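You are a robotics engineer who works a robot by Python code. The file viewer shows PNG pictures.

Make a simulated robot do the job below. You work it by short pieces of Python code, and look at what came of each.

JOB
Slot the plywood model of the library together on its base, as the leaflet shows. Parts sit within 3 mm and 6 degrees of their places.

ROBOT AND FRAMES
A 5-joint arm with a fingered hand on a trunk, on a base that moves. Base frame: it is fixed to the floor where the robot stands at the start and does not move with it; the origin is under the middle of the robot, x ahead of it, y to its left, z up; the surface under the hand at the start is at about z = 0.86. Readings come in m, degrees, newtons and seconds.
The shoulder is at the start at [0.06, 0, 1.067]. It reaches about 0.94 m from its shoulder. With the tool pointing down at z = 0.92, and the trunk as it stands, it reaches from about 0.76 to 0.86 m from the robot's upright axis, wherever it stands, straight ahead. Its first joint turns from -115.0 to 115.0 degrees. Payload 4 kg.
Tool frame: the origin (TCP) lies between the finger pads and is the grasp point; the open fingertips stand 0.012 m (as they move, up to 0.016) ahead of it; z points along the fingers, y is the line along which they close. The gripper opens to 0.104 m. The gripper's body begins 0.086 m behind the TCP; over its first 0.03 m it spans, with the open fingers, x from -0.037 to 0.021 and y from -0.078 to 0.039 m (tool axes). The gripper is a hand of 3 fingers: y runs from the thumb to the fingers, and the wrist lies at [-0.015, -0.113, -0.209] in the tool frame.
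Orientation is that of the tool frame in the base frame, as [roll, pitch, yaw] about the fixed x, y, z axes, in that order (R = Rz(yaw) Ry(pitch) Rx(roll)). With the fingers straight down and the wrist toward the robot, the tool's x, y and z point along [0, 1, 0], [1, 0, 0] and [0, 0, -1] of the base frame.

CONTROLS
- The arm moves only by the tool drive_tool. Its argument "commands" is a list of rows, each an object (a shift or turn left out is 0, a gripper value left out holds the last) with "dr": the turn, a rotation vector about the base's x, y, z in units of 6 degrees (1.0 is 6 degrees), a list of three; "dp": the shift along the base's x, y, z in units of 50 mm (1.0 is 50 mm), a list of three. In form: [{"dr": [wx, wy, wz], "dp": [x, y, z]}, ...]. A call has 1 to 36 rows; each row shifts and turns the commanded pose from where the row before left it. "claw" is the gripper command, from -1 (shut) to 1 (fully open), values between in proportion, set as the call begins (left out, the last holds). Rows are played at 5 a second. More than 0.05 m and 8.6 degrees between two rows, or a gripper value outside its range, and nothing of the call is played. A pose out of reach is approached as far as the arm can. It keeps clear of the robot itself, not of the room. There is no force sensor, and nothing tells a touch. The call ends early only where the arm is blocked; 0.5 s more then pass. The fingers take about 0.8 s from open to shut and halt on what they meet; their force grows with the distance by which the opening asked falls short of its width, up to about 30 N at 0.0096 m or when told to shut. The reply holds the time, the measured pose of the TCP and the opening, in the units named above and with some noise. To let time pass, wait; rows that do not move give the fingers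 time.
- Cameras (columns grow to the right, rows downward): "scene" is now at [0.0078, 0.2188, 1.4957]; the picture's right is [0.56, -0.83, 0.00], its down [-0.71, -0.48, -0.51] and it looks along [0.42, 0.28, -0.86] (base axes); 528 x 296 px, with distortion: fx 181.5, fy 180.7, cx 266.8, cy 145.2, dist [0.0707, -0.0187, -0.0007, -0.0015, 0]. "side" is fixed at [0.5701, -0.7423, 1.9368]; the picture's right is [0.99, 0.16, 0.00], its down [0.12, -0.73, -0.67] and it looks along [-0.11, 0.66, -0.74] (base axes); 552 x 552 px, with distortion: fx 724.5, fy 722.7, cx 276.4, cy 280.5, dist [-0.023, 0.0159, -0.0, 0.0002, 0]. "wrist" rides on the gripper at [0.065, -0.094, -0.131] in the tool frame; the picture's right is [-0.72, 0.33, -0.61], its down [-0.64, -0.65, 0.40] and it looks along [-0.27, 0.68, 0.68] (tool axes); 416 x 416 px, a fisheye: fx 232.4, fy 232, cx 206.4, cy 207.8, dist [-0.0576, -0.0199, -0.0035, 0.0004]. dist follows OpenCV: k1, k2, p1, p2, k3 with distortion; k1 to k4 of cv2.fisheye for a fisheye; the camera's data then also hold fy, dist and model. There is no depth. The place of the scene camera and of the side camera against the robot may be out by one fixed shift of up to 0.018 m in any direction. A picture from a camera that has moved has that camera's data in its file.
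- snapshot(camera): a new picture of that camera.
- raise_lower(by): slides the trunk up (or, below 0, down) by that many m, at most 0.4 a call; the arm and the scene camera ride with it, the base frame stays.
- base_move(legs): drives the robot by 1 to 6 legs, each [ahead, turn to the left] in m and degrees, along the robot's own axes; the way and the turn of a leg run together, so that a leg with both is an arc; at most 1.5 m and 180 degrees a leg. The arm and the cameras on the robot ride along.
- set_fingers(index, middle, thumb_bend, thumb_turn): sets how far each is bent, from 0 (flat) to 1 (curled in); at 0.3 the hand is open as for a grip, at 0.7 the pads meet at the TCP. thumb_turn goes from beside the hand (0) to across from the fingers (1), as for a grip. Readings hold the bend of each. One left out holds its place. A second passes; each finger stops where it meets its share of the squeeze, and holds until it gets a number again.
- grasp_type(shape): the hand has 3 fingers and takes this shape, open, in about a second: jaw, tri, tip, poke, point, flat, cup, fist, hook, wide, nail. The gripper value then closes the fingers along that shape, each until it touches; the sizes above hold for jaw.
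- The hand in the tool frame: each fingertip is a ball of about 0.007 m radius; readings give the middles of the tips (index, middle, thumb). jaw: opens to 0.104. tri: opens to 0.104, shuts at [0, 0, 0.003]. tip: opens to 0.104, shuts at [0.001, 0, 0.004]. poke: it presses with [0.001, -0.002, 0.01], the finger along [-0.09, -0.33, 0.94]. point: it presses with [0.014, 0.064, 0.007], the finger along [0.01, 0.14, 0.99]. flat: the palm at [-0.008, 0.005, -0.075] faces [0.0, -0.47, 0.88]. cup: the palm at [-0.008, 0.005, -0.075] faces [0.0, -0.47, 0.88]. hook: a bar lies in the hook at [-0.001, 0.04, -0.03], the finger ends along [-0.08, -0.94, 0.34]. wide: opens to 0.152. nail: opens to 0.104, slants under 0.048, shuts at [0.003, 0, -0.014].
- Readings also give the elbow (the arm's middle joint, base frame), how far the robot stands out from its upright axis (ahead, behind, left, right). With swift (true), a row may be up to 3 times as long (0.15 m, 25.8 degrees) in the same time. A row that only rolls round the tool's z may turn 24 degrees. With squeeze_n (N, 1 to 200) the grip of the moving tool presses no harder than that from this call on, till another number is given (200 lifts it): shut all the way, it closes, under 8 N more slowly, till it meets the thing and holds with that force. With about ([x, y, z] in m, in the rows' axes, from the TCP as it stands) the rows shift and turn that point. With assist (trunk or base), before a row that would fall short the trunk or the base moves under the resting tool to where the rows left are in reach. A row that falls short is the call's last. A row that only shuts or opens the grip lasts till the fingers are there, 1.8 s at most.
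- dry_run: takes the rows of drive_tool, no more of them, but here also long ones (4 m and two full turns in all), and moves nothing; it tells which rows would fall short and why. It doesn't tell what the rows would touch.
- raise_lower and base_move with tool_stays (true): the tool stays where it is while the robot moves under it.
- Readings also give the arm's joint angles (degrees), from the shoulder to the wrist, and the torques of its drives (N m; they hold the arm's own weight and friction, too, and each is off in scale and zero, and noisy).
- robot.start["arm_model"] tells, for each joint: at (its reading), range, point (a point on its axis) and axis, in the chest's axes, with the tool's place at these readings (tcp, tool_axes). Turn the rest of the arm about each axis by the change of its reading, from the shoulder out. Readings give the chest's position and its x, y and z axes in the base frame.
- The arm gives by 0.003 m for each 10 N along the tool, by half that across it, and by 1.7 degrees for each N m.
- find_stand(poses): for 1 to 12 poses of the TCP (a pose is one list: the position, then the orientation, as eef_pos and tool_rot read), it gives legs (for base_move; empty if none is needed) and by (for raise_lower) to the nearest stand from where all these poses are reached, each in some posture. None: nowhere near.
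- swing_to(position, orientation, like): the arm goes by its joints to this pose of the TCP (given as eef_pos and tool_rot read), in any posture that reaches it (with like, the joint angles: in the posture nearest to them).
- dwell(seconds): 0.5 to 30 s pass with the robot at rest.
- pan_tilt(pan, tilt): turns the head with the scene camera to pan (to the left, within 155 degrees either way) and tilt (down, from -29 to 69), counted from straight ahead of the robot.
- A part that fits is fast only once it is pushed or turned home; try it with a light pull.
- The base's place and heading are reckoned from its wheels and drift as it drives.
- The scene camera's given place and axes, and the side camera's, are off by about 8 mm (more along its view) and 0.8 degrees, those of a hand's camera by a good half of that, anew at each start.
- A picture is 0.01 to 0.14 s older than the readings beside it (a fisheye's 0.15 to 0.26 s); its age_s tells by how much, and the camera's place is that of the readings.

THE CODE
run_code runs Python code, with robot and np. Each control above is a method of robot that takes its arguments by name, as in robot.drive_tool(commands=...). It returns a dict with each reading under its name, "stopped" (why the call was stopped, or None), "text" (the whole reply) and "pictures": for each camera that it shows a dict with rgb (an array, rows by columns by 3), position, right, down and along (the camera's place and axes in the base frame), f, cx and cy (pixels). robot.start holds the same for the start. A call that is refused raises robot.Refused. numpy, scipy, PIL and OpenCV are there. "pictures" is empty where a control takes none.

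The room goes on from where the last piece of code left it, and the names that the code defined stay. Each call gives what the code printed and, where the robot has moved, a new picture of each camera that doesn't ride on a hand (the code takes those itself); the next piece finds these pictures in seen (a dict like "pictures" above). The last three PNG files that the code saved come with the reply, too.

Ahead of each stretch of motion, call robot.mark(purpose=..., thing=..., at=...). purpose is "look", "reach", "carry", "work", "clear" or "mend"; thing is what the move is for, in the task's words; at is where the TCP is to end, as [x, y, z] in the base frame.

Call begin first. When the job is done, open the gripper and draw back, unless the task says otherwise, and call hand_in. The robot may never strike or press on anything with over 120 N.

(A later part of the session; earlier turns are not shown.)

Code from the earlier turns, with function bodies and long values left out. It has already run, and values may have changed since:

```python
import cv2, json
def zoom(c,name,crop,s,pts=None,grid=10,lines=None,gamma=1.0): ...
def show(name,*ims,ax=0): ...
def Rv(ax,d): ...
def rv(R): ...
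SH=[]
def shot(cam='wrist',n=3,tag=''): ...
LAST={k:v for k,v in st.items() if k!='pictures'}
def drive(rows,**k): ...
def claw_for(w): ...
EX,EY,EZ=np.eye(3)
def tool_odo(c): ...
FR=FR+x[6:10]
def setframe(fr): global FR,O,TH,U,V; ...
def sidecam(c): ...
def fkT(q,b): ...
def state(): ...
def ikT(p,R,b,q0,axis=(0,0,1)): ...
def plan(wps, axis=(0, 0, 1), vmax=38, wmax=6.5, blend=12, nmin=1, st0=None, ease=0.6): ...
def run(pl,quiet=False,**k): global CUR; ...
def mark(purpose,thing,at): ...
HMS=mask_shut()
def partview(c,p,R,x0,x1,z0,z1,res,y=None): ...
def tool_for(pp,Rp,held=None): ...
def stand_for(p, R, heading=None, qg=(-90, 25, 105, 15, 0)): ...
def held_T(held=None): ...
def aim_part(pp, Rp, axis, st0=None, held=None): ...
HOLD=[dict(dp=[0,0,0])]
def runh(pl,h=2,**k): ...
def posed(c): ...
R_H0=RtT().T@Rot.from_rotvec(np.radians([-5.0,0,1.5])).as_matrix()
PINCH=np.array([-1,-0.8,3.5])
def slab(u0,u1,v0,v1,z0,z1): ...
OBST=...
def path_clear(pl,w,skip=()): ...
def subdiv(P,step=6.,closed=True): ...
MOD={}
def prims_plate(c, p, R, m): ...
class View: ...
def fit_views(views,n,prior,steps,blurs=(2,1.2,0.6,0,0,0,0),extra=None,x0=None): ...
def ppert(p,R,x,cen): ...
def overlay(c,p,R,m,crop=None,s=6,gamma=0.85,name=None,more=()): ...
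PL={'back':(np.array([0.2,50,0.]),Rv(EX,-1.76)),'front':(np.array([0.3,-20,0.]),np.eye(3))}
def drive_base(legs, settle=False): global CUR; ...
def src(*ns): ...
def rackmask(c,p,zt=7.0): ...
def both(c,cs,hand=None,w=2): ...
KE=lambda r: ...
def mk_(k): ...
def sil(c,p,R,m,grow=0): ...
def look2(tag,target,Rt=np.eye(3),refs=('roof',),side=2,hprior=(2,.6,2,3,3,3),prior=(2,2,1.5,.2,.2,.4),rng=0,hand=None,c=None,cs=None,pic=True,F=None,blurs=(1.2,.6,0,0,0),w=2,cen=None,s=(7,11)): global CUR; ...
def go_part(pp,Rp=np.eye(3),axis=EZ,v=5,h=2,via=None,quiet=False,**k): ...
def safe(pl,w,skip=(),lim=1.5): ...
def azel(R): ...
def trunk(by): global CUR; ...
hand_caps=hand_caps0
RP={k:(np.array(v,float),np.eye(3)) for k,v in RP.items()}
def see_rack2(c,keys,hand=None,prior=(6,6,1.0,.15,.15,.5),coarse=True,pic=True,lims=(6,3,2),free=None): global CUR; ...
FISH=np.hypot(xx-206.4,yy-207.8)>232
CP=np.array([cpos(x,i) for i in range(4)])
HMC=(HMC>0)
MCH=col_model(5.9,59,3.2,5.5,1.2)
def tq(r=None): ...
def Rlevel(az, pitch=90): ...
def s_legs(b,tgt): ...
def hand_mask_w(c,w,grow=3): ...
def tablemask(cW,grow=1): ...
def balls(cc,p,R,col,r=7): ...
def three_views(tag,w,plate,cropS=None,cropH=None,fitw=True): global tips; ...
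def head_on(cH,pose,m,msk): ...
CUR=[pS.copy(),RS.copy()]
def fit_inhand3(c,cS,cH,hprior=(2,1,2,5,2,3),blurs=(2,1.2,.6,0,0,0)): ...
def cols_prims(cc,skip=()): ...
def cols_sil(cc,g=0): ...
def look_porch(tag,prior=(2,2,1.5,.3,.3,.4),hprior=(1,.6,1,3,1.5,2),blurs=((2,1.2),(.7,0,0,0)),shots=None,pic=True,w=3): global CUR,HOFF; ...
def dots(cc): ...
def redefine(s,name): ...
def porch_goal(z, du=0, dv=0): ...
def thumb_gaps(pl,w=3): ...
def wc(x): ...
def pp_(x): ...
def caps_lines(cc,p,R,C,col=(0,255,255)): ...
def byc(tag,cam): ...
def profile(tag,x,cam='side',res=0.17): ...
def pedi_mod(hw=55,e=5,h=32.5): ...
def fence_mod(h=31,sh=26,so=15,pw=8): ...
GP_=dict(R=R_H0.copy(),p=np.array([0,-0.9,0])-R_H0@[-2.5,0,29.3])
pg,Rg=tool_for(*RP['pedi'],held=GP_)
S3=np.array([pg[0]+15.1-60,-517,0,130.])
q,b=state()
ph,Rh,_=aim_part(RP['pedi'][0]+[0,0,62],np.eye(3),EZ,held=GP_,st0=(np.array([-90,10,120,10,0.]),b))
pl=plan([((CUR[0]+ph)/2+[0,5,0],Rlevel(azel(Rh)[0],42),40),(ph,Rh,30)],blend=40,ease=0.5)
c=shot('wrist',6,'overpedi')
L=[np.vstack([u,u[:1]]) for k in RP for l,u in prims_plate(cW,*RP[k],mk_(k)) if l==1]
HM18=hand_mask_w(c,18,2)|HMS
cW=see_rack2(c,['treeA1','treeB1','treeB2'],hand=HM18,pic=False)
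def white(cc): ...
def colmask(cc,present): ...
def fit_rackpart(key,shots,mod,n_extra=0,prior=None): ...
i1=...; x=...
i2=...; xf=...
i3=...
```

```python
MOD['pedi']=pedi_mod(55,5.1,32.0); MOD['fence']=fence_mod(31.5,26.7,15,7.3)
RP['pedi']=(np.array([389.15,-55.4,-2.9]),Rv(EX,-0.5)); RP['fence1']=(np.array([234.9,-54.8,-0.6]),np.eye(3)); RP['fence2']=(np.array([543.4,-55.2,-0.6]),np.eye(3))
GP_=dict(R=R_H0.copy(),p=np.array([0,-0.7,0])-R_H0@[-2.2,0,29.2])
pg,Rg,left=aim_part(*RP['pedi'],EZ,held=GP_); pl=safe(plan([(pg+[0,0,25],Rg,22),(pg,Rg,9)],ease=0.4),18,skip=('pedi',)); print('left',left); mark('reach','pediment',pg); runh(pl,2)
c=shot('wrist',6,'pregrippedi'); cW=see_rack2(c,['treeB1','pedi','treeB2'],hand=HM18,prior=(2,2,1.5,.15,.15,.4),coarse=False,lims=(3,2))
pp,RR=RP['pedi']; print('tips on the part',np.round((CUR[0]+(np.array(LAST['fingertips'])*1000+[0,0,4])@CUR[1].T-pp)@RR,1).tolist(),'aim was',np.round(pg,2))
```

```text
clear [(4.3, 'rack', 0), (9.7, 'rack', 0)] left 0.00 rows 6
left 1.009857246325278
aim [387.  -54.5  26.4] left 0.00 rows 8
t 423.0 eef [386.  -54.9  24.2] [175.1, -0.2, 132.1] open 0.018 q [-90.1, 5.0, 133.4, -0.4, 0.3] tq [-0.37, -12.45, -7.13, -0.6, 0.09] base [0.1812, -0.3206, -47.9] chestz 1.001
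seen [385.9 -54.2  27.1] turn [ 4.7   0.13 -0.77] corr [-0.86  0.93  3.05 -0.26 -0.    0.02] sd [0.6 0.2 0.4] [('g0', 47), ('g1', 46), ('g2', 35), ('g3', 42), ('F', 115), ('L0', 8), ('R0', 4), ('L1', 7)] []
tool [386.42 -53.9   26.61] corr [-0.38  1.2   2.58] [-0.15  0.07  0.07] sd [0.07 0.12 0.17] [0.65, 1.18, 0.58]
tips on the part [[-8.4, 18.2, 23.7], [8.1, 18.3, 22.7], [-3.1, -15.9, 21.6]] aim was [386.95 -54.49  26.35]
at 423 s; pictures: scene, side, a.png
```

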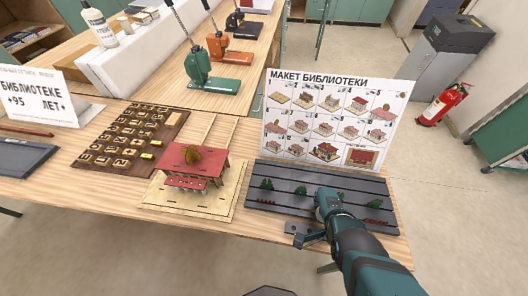

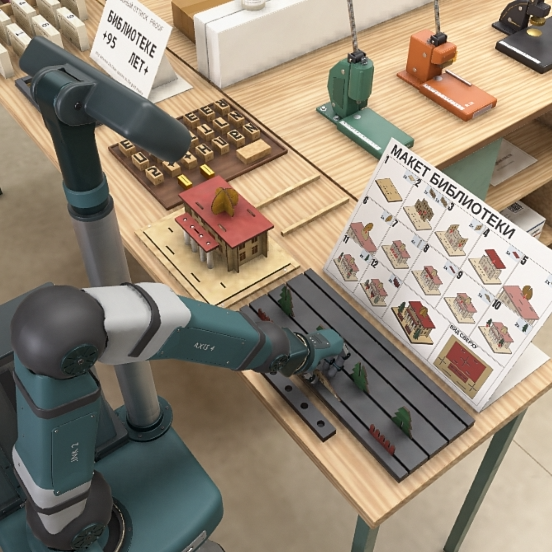

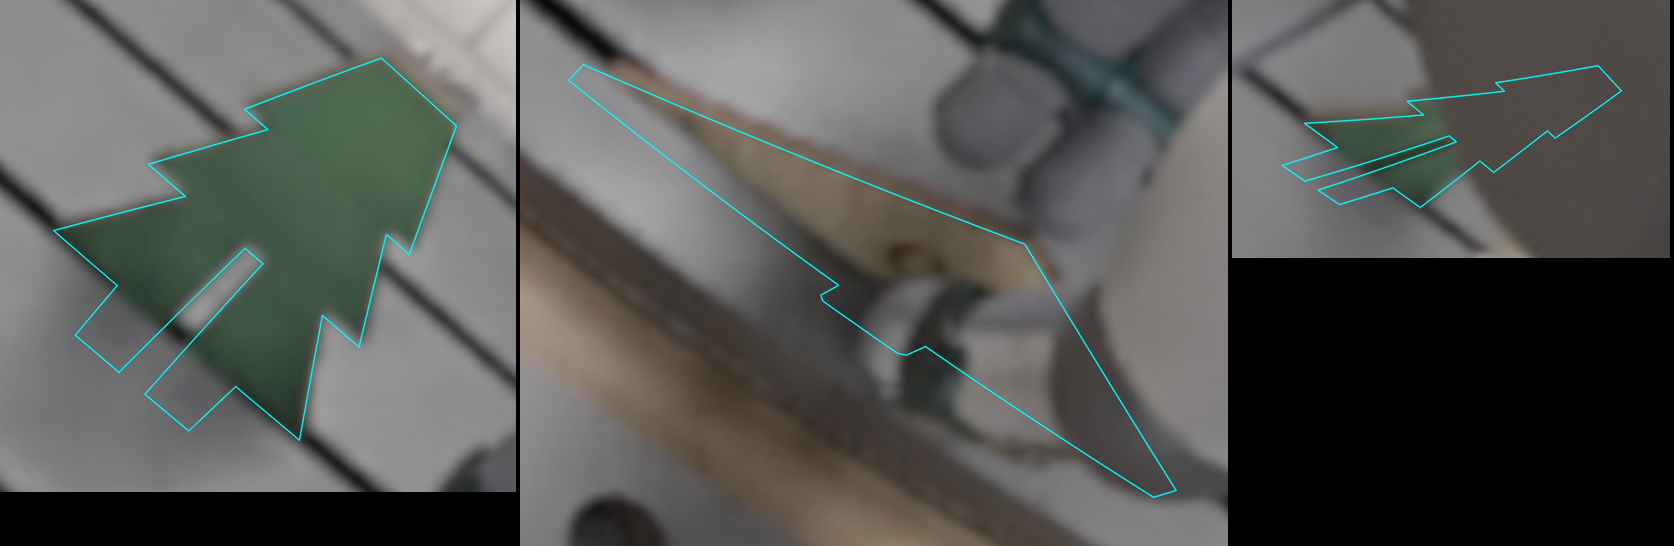

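```python
def setz(c):
    po,Ro=tool_odo(c); f_=FR.copy(); f_[2]=po[2]-c['pose'][0][2]; setframe(f_)
setz(c)
from scipy.spatial import cKDTree
def plate_pts(p,R,m,step=0.8):
    Q=np.array(m['poly'],float); lo,hi=Q.min(0),Q.max(0); G=np.stack(np.meshgrid(np.arange(lo[0],hi[0]+.1,step),np.arange(lo[1],hi[1]+.1,step)),-1).reshape(-1,2)
    Qc=Q.astype(np.float32); G=G[[cv2.pointPolygonTest(Qc,(float(a),float(b)),False)>=0 for a,b in G]]; G=np.vstack([G,subdiv(m['poly'],step)]); h=m['t']/2
    return np.vstack([p+np.c_[G[:,0],np.full(len(G),y),G[:,1]]@R.T for y in(-h,0,h)])
KD={}
def kd(k):
    if k not in KD: KD[k]=cKDTree(plate_pts(*PL[k],mk_(k),1.0))
    return KD[k]
def gaps_to(p,R,w,keys,C=None):
    C=C or hand_caps(w); t=np.linspace(0,1,14); P=np.vstack([np.outer(1-t,a)+np.outer(t,b) for a,b,r in C]); r=np.repeat([r for a,b,r in C],14); P=p+P@R.T; o={}
    for k in keys: d=kd(k).query(P)[0]-r; o[k]=(round(float(d.min()),1),int(d.argmin()//14))
    return o
PT=np.array([0,-55,67.5])
for dz in (10,4,0):
    p,R=tool_for(PT+[0,0,dz],np.eye(3),held=GP_); print(dz,[gaps_to(p,R,w,('roof','domeA','domeB','porch')) for w in(-2,7)])
```

```text
10 [{'roof': (10.7, 3), 'domeA': (20.1, 5), 'domeB': (6.2, 4), 'porch': (23.3, 0)}, {'roof': (8.3, 3), 'domeA': (17.5, 5), 'domeB': (3.9, 4), 'porch': (22.9, 0)}]
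4 [{'roof': (5.9, 3), 'domeA': (20.0, 5), 'domeB': (3.9, 5), 'porch': (17.3, 0)}, {'roof': (3.5, 3), 'domeA': (17.3, 5), 'domeB': (2.0, 4), 'porch': (16.9, 0)}]
0 [{'roof': (2.8, 3), 'domeA': (20.0, 5), 'domeB': (1.7, 5), 'porch': (13.3, 0)}, {'roof': (0.4, 3), 'domeA': (17.3, 5), 'domeB': (0.5, 5), 'porch': (12.9, 0)}]
at 423 s; pictures: none, as the robot has not moved
```

```python
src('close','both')
pl=plan([(CUR[0]+[0,-1.0,-0.3],None,3)],ease=0); run(pl,quiet=True); drive(HOLD*1,claw=-1); print(LAST['opening'],LAST['fingertips'])
pp,RR=RP['pedi']; HELD=dict(kind='pedi',p=CUR[1].T@(pp-CUR[0]),R=CUR[1].T@RR,box=(-55,55,-6,32)); OBST.pop('pedi'); RP0={'pedi':RP.pop('pedi')}
mark('carry','pediment',tool_for(PT,np.eye(3))[0]); runh(plan([(CUR[0]+[0,0,16],None,7),(CUR[0]+[0,0,88],None,24)],ease=0.3),2); print(LAST['opening'],LAST['fingertips'])
c=shot('wrist',6,'liftpedi'); c['pose']=tuple(CUR); cs=shot('side',10,'liftpedi'); cW=posed(c); cS=sidecam(cs); pT,RT_=held_T()
show('a.png',overlay(cW,pT,RT_,MOD['pedi'],s=7),overlay(cS,pT,RT_,MOD['pedi'],s=11),ax=1); show('b.png',partview(cW,pT,RT_,-64,64,-12,38,0.1))
```

```text
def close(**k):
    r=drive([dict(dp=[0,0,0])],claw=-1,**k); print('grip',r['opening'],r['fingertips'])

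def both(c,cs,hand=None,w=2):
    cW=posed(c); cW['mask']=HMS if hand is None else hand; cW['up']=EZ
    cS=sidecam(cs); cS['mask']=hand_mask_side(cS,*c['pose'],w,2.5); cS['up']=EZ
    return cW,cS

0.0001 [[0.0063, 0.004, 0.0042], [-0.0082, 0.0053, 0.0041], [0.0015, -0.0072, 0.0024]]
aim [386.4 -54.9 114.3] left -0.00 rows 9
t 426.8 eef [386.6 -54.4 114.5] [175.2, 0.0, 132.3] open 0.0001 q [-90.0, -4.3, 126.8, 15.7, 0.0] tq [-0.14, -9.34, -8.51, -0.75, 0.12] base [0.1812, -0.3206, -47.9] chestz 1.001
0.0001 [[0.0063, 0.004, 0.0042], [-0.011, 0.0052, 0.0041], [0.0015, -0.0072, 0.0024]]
at 427 s; pictures: scene, side, a.png, b.png
```

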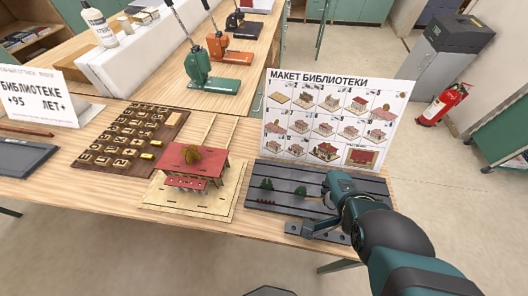

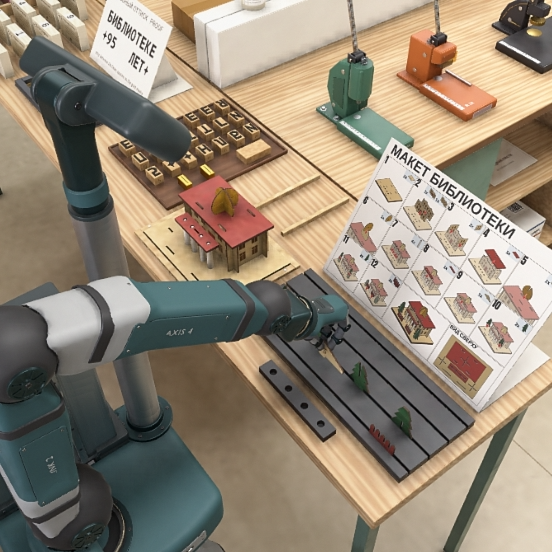

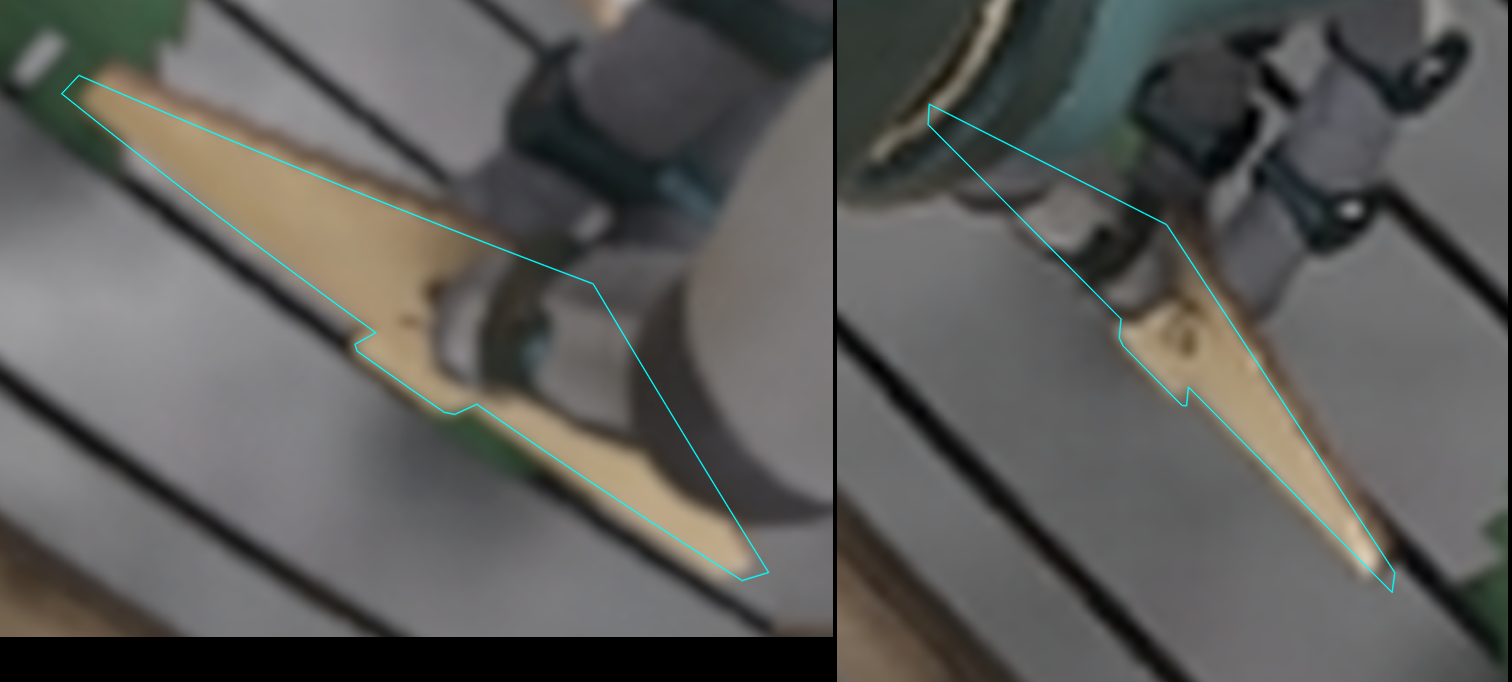

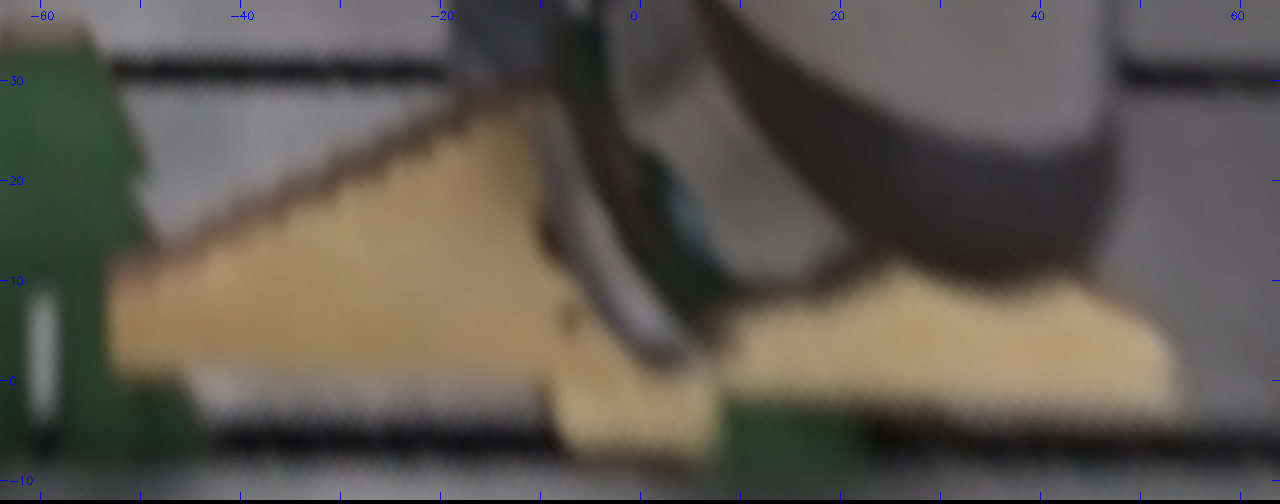

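```python
cW,cS=both(c,cs); cen=HELD['R'].T@(PINCH-HELD['p'])
def pm(x): 
    m=pedi_mod(52+x[9],6+x[10],32+x[11]); m['poly']=[(a,b+(x[12] if b<-1 else 0)) for a,b in m['poly']]; return m
vs=[View(cW,lambda cc,x:prims_plate(cc,*ppert(pT,RT_,x,cen),pm(x)),cW['mask'],1),View(cS,lambda cc,x:prims_plate(cc,*ppert(pT+x[6:9],RT_,x,cen),pm(x)),cS['mask'],2)]
x,sd,dx=fit_views(vs,13,[2,.4,1.5,4,4,4,2,2,1,2,1.5,.5,.4],[.2,.2,.3,.4,.4,.4,.3,.3,.3,.3,.3,.3,.3],blurs=(2,1.2,.6,0,0,0,0)); print(np.round(x,2),np.round(sd,2))
MOD['pedi']=pm(x); pp,RR=ppert(pT,RT_,x,cen); HELD.update(p=CUR[1].T@(pp-CUR[0]),R=CUR[1].T@RR); print(np.round(rv(RR),2))
show('a.png',overlay(cW,pp,RR,MOD['pedi'],s=7),overlay(cS,pp+x[6:9],RR,MOD['pedi'],s=11),ax=1)
pg,Rg=tool_for(PT+[0,0,16],np.eye(3)); d,q1,left,b1=stand_for(pg,Rg); print(round(d),np.round(q1,1),left,np.round(b1,1),np.round(pg,1),np.round(CUR[0],1))
q,b=state(); p_,R_=fkT(q,b1); print('arrives at',np.round(p_,1),gaps_to(p_,R_,-2,('roof','domeA','domeB','porch')))
print([min(v[0] for v in gaps_to(p_+[du,0,0],R_,-2,('roof','domeA','domeB','porch')).values()) for du in range(-20,60,10)])
```

```text
[ 0.34  0.48 -1.72  0.05  0.9  -1.   -2.07  1.08 -0.46  0.81  1.72  0.16
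  0.19] [0.13 0.18 0.24 0.26 0.25 0.18 0.37 0.34 0.6  0.15 0.17 0.29 0.24]
[-0.45  0.89 -1.  ]
-390 [-90.   -5.  127.7  15.1  -1. ] -0.009734981552081143 [-5.210e+01 -5.128e+02 -5.000e-01  1.312e+02] [ -3.2 -55.3 114.4] [386.4 -54.9 114.3]
arrives at [ -3.9 -51.7 114.3] {'roof': (15.6, 3), 'domeA': (19.3, 8), 'domeB': (7.4, 7), 'porch': (30.9, 0)}
[8.7, 5.6, 7.4, 5.5, 7.4, 14.0, 15.9, 15.9]
at 427 s; pictures: a.png
```

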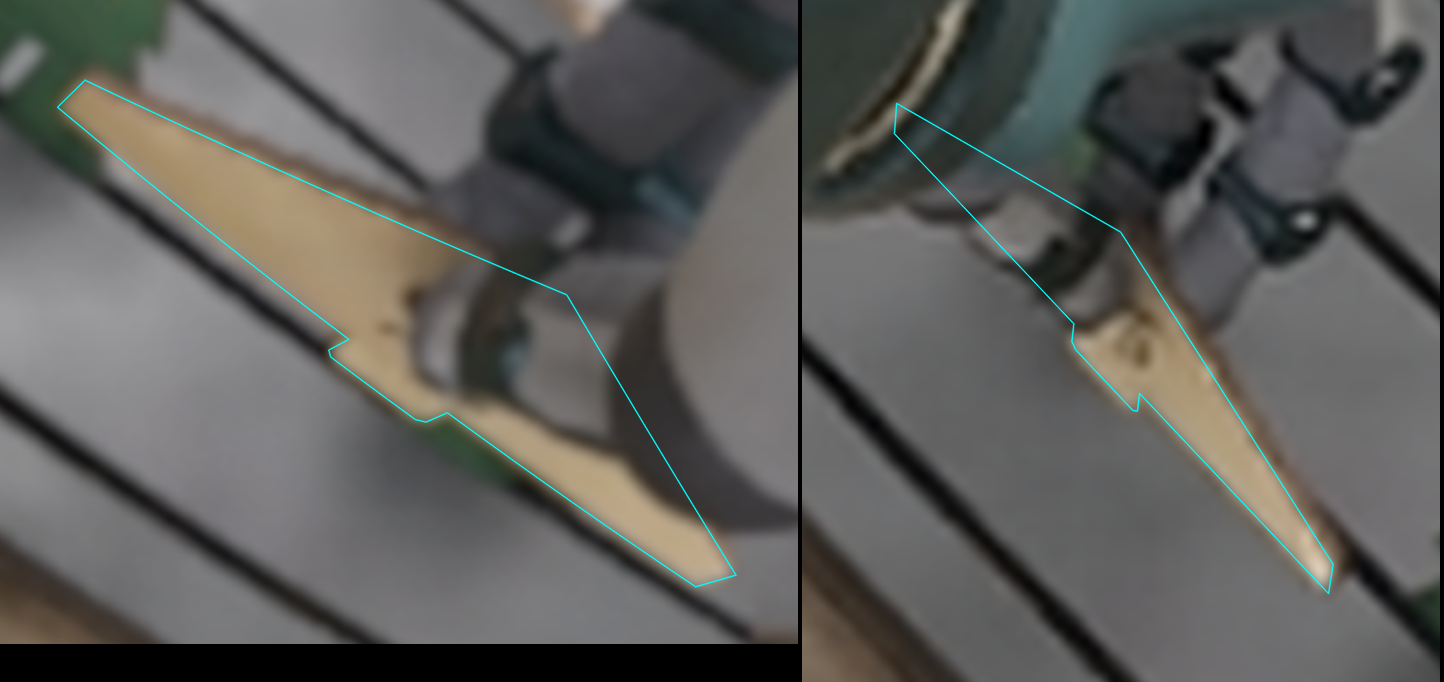

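```python
mark('carry','pediment',pg); run(plan([(CUR[0]+[0,-10,2],None,8)],ease=0.3),quiet=True); drive_base([[d/1000,0]],settle=True); print(np.round(CUR[0],1))
MOD['porch']['primf']=prims_plate; MOD['porch']['marks2']=MOD['porch']['marks'][:4]; MOD['porch']['marks']=MOD['porch']['marks'][4:]
for k in('_marks','_marks2'): MOD['porch'].pop(k,None)
c,cW=look2('hoverpedi',PT,refs=('roof','porch'),rng=8,prior=(6,6,1.5,.2,.2,.7),pic=2,blurs=(2,1.2,.6,0,0))
```

```text
by legs [ -3.9 -61.1 116.3] by wheels [ -8.9 -61.5 117.3] heading diff 0.64
[ -6.4 -61.3 116.8]
tool [ -6.34 -64.18 116.65] corr [-0.57 -2.78  0.16] [-0.28  0.27  0.16] marks 4 | in hand moved [-0.31 -0.84  1.36 -0.35  1.14  1.44] rms [0.8, 1.33, 0.97, 1.22]
part off [ -4.53 -10.28  19.53] [-1.05  2.06  0.81]
at 431 s; pictures: scene, side, a.png
```

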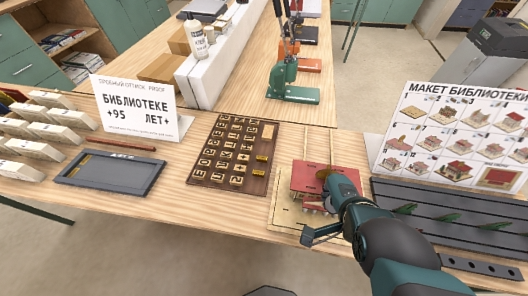

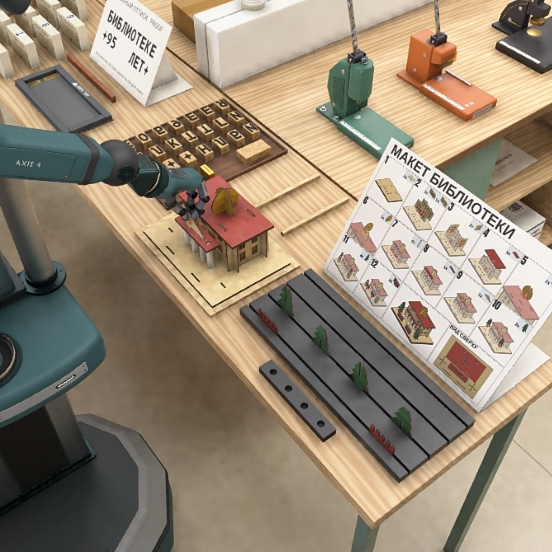

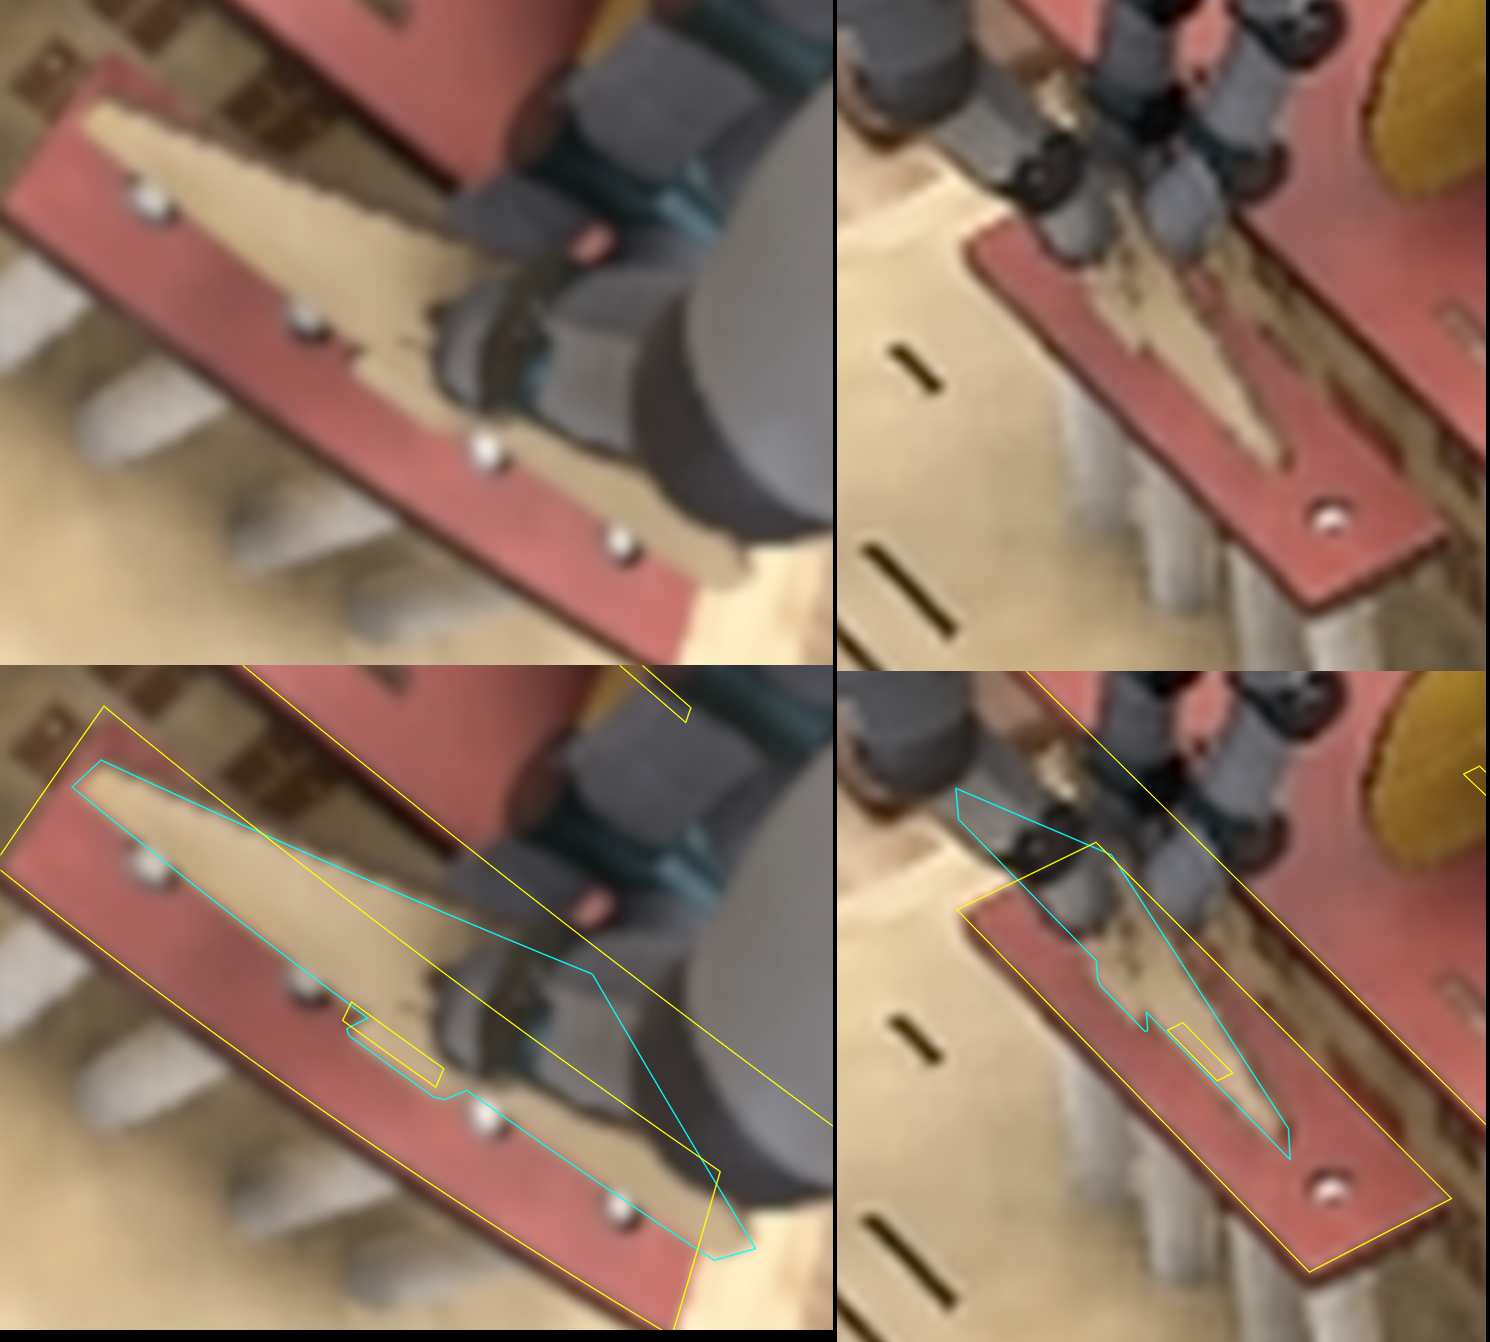

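```python
MOD['pedi']=pedi_mod(52,7,32); c,cW=look2('hoverpedi',PT,refs=('roof','porch'),c=c,cs=byc('hoverpedi','side'),pic=True,hprior=(2,.4,2,3,3,3))
for ax in (EZ,EY): p_,R_,left=aim_part(PT+[0,0,8],np.eye(3),ax); print(np.round(p_,1),round(left,2))
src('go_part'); print(np.round(HELD['R'].T@(PINCH-HELD['p']),1))
```

```text
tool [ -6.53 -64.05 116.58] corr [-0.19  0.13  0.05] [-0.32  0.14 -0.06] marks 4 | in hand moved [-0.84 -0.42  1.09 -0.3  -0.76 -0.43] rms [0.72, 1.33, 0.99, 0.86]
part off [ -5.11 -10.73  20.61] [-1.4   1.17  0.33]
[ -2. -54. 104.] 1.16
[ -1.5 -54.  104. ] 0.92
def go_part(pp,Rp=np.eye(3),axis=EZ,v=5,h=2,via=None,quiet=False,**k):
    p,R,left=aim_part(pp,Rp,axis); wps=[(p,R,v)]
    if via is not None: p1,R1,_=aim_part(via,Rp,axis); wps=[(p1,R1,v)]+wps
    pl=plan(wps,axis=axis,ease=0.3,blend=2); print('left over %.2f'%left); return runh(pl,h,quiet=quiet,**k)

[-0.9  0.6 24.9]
at 431 s; pictures: a.png
```

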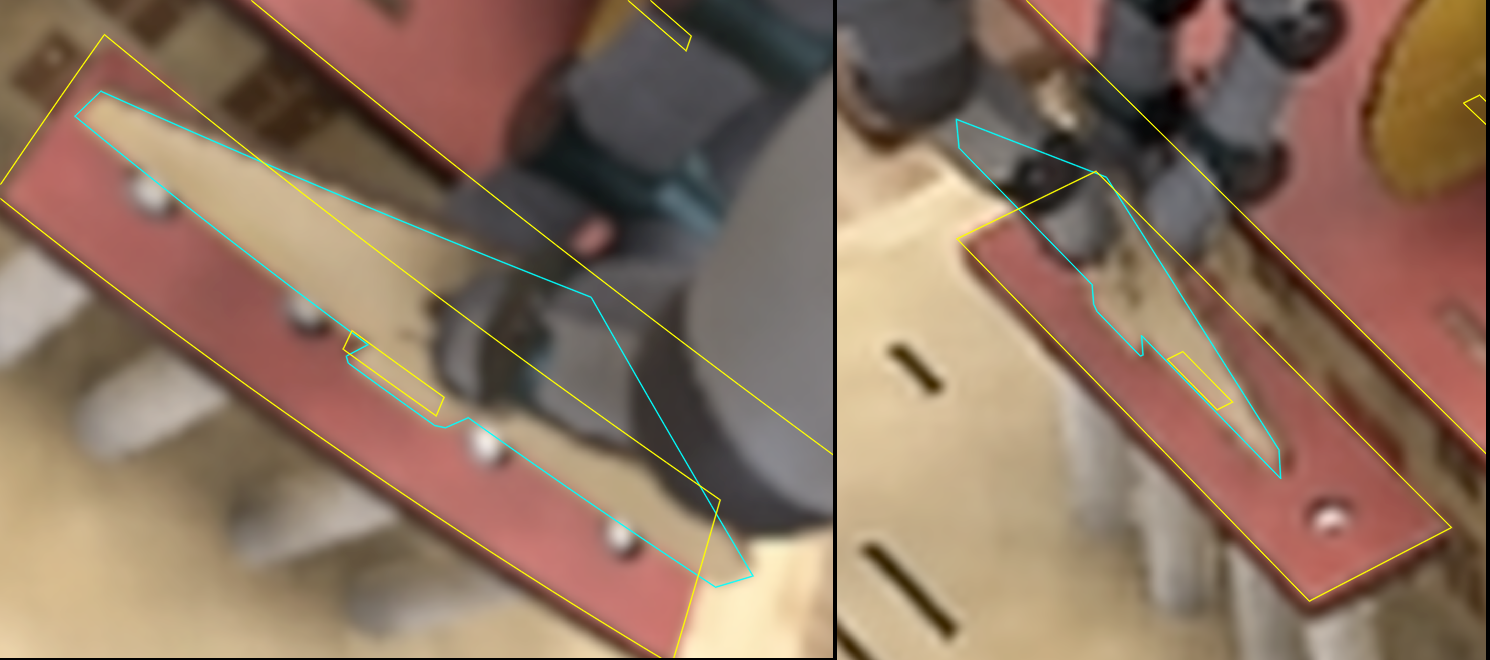

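```python
AXM=(EZ+EY)/2**.5; AXM=AXM if abs(aim_part(PT+[0,0,8],np.eye(3),AXM)[2])<abs(aim_part(PT+[0,0,8],np.eye(3),(EZ-EY)/2**.5)[2]) else (EZ-EY)/2**.5; print(AXM)
p_,R_,left=aim_part(PT+[0,0,8.3],np.eye(3),AXM); print(gaps_to(p_,R_,-2,('roof','domeB')))
go_part(PT+[0,0,8.3],axis=AXM,v=6); c,cW=look2('hoverpedi2',PT,refs=('roof','porch'),pic=2,hprior=(1,.4,1,2,2,2)); pT,RT_=held_T(); print('tab tip off',np.round(pT+RT_@[0,0,-5.8]-PT,2))
```

```text
[0.         0.70710678 0.70710678]
{'roof': (8.6, 3), 'domeB': (6.0, 4)}
left over 0.73
aim [ -1.7 -54.  104.3] left -0.00 rows 6
t 431.9 eef [ -3.5 -53.8 105.9] [173.6, 0.6, 132.7] open 0.0001 q [-89.5, -4.0, 128.9, 11.8, -0.9] tq [0.12, -10.57, -8.21, -0.76, 0.07] base [-0.0838, -0.0328, -47.6] chestz 1.0009
tool [ -1.5  -53.33 104.03] corr [ 0.95  0.45 -1.43] [-0.51  0.25  0.2 ] marks 4 | in hand moved [ 0.08 -0.2   0.33  0.1  -0.45 -0.44] rms [0.64, 1.28, 1.16, 0.85]
part off [0.41 0.49 8.38] [0.03 0.28 0.18]
tab tip off [0.38 0.5  2.58]
at 432 s; pictures: scene, side, a.png
```

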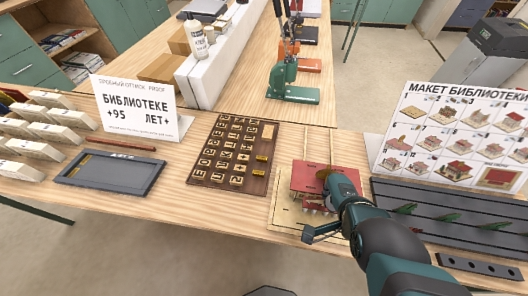

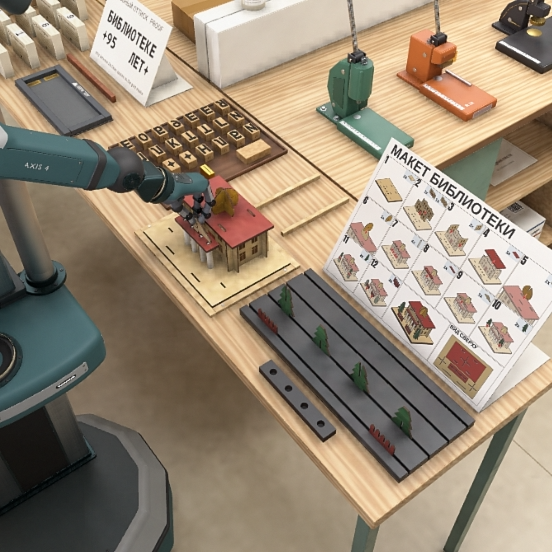

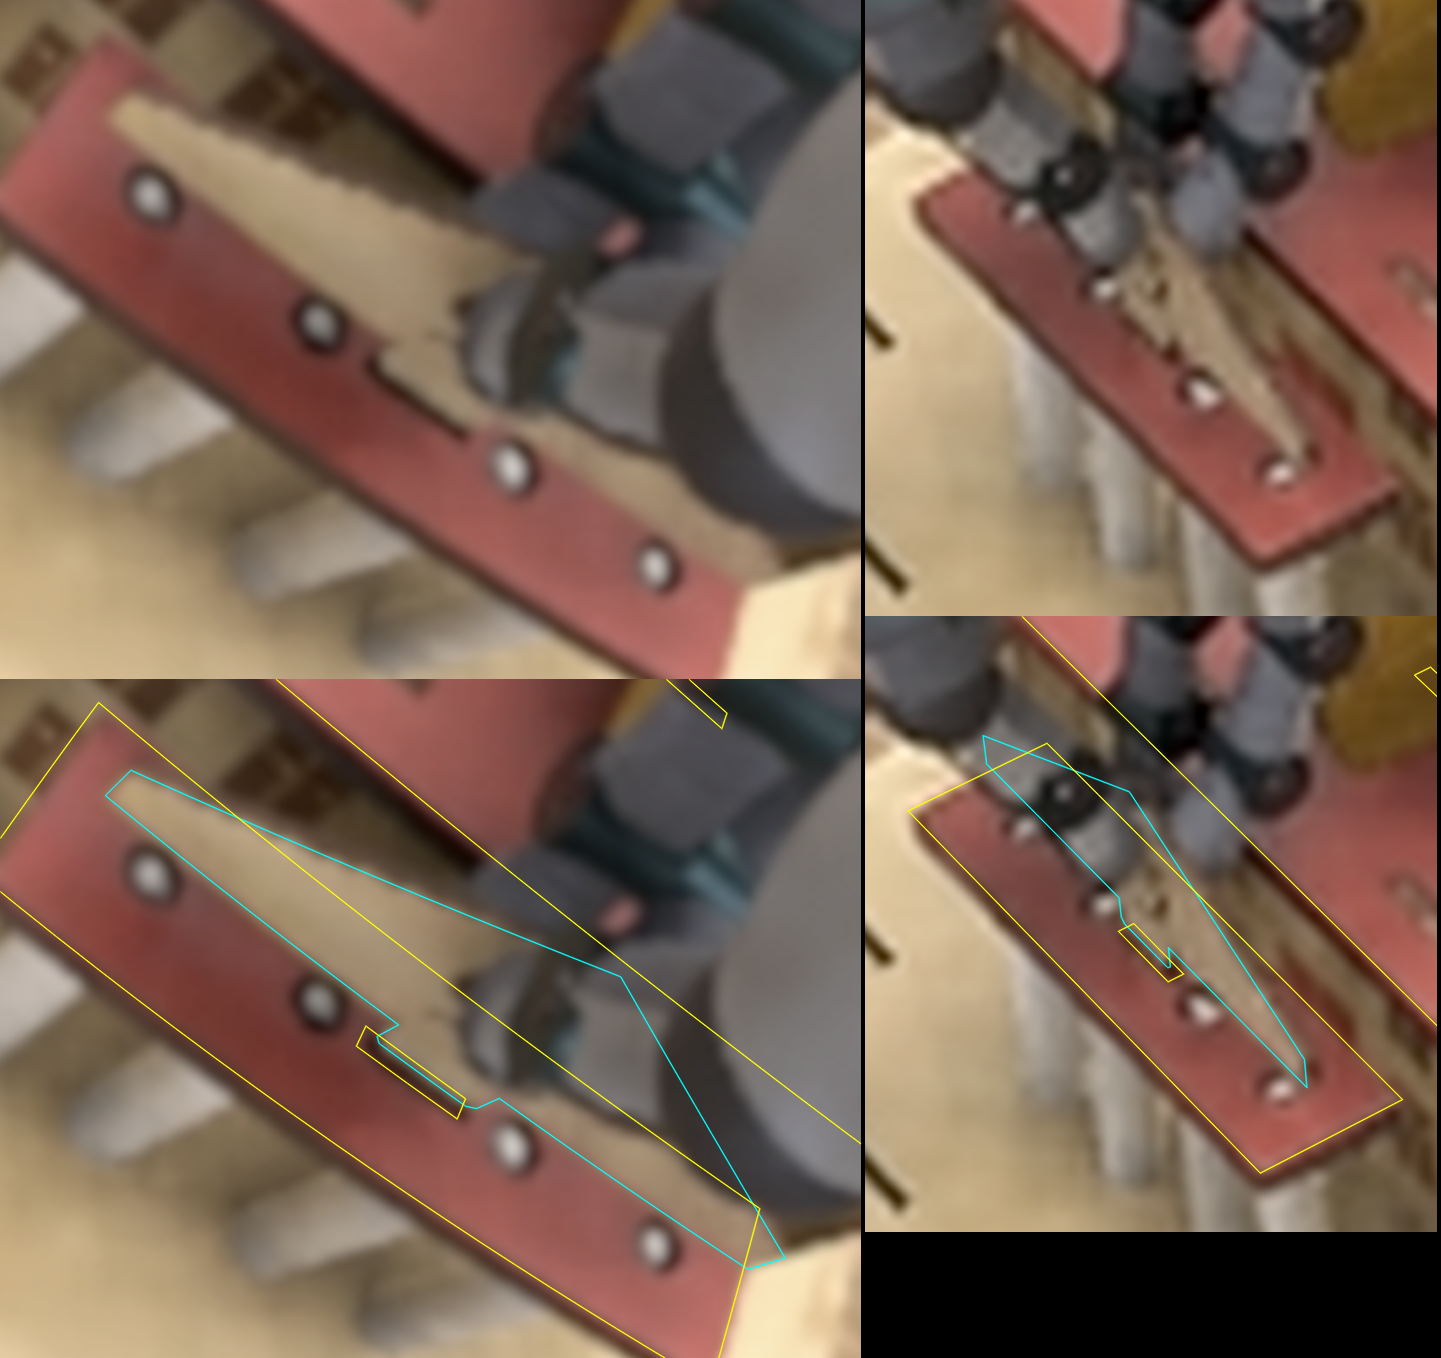

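```python
mark('work','pediment',CUR[0]-[0,0,8.4]); t0=tq(); pl=plan([(CUR[0]+[-0.1,-0.45,-1.6],None,2),(CUR[0]+[-0.1,-0.45,-6.2],None,2)],blend=1,ease=0.2); runh(pl,2); print('torque change',np.round(tq()-t0,2))
c,cW=look2('inpedi1',PT,refs=('roof','porch'),pic=2,hprior=(1,.4,1,2,2,2))
```

```text
aim [ -1.6 -53.8  97.8] left 0.01 rows 6
t 433.4 eef [ -0.8 -53.5  97.9] [173.6, 0.6, 132.7] open 0.0001 q [-89.5, -3.5, 129.5, 10.7, -0.9] tq [-0.06, -9.61, -8.76, -0.57, 0.13] base [-0.0838, -0.0328, -47.6] chestz 1.0009
torque change [-0.18  0.96 -0.55  0.19  0.06]
tool [ -1.59 -53.89  98.17] corr [-0.54 -0.13  0.57] [-0.37  0.22 -0.14] marks 4 | in hand moved [ 0.37 -0.25  0.07 -0.51  0.17 -0.18] rms [0.95, 1.2, 0.96, 1.42]
part off [ 0.66 -0.49  2.6 ] [-0.36  0.34 -0.13]
at 434 s; pictures: scene, side, a.png
```

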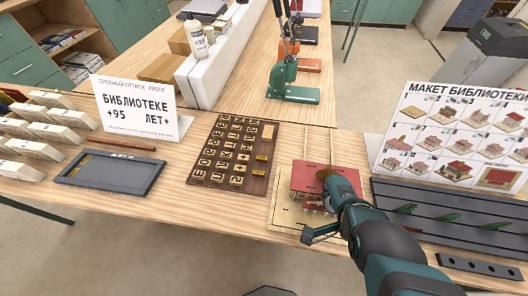

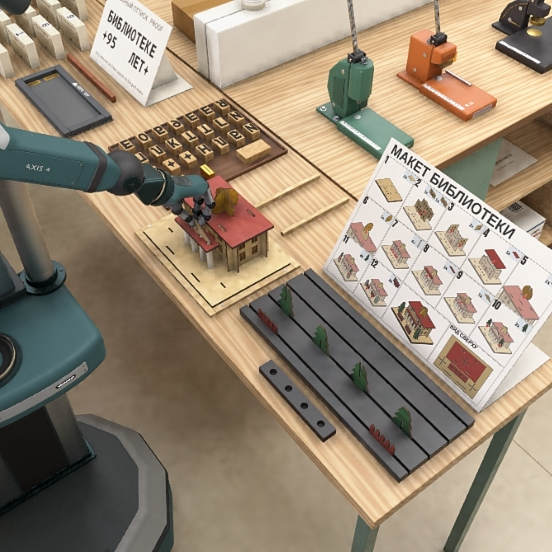

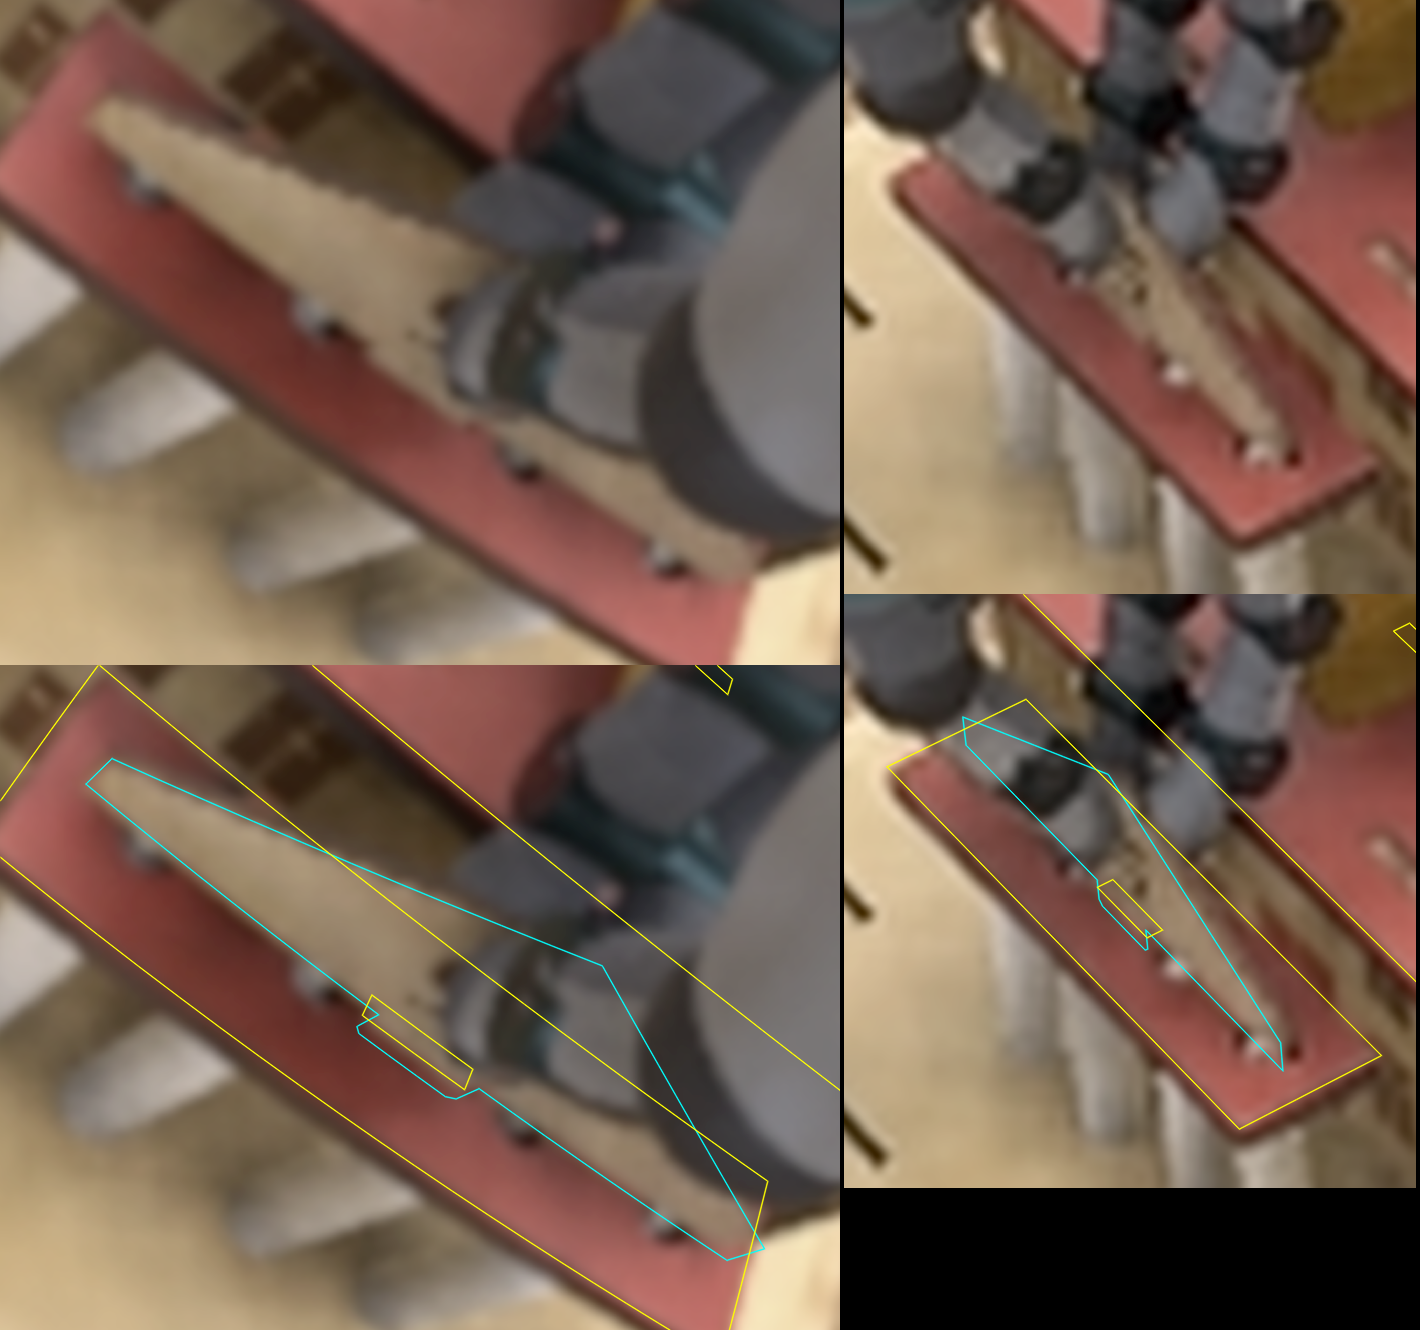

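```python
pl=plan([(CUR[0]+[0,0,-5.6],None,2)],ease=0); zc=pl['end'][0][2]; runh(pl,2); print('torque change',np.round(tq()-t0,2))
c,cW=look2('inpedi2',PT,refs=('roof','porch'),pic=2,hprior=(1,.4,1,2,2,2)); print('pressed by',CUR[0][2]-zc,gaps_to(*CUR,7,('roof','domeB')))
```

```text
aim [ -1.6 -53.9  92.6] left -0.00 rows 5
t 434.8 eef [ -2.  -53.4  96.5] [173.5, 0.5, 132.6] open 0.0001 q [-89.5, -3.2, 129.8, 10.0, -0.9] tq [-0.13, -6.01, -4.75, 0.05, -0.01] base [-0.0838, -0.0328, -47.6] chestz 1.0009
torque change [-0.25  4.56  3.46  0.81 -0.08]
tool [ -1.62 -54.36  95.89] corr [-0.04 -0.93  0.04] [-0.23  0.06 -0.1 ] marks 4 | in hand moved [-0.18 -0.14 -0.    0.32 -1.06 -0.88] rms [1.17, 1.27, 1.02, 1.76]
part off [ 0.92 -0.82  0.33] [ 0.29 -0.79 -1.2 ]
pressed by 3.313004307643183 {'roof': (-0.1, 3), 'domeB': (1.3, 5)}
at 435 s; pictures: scene, side, a.png
```

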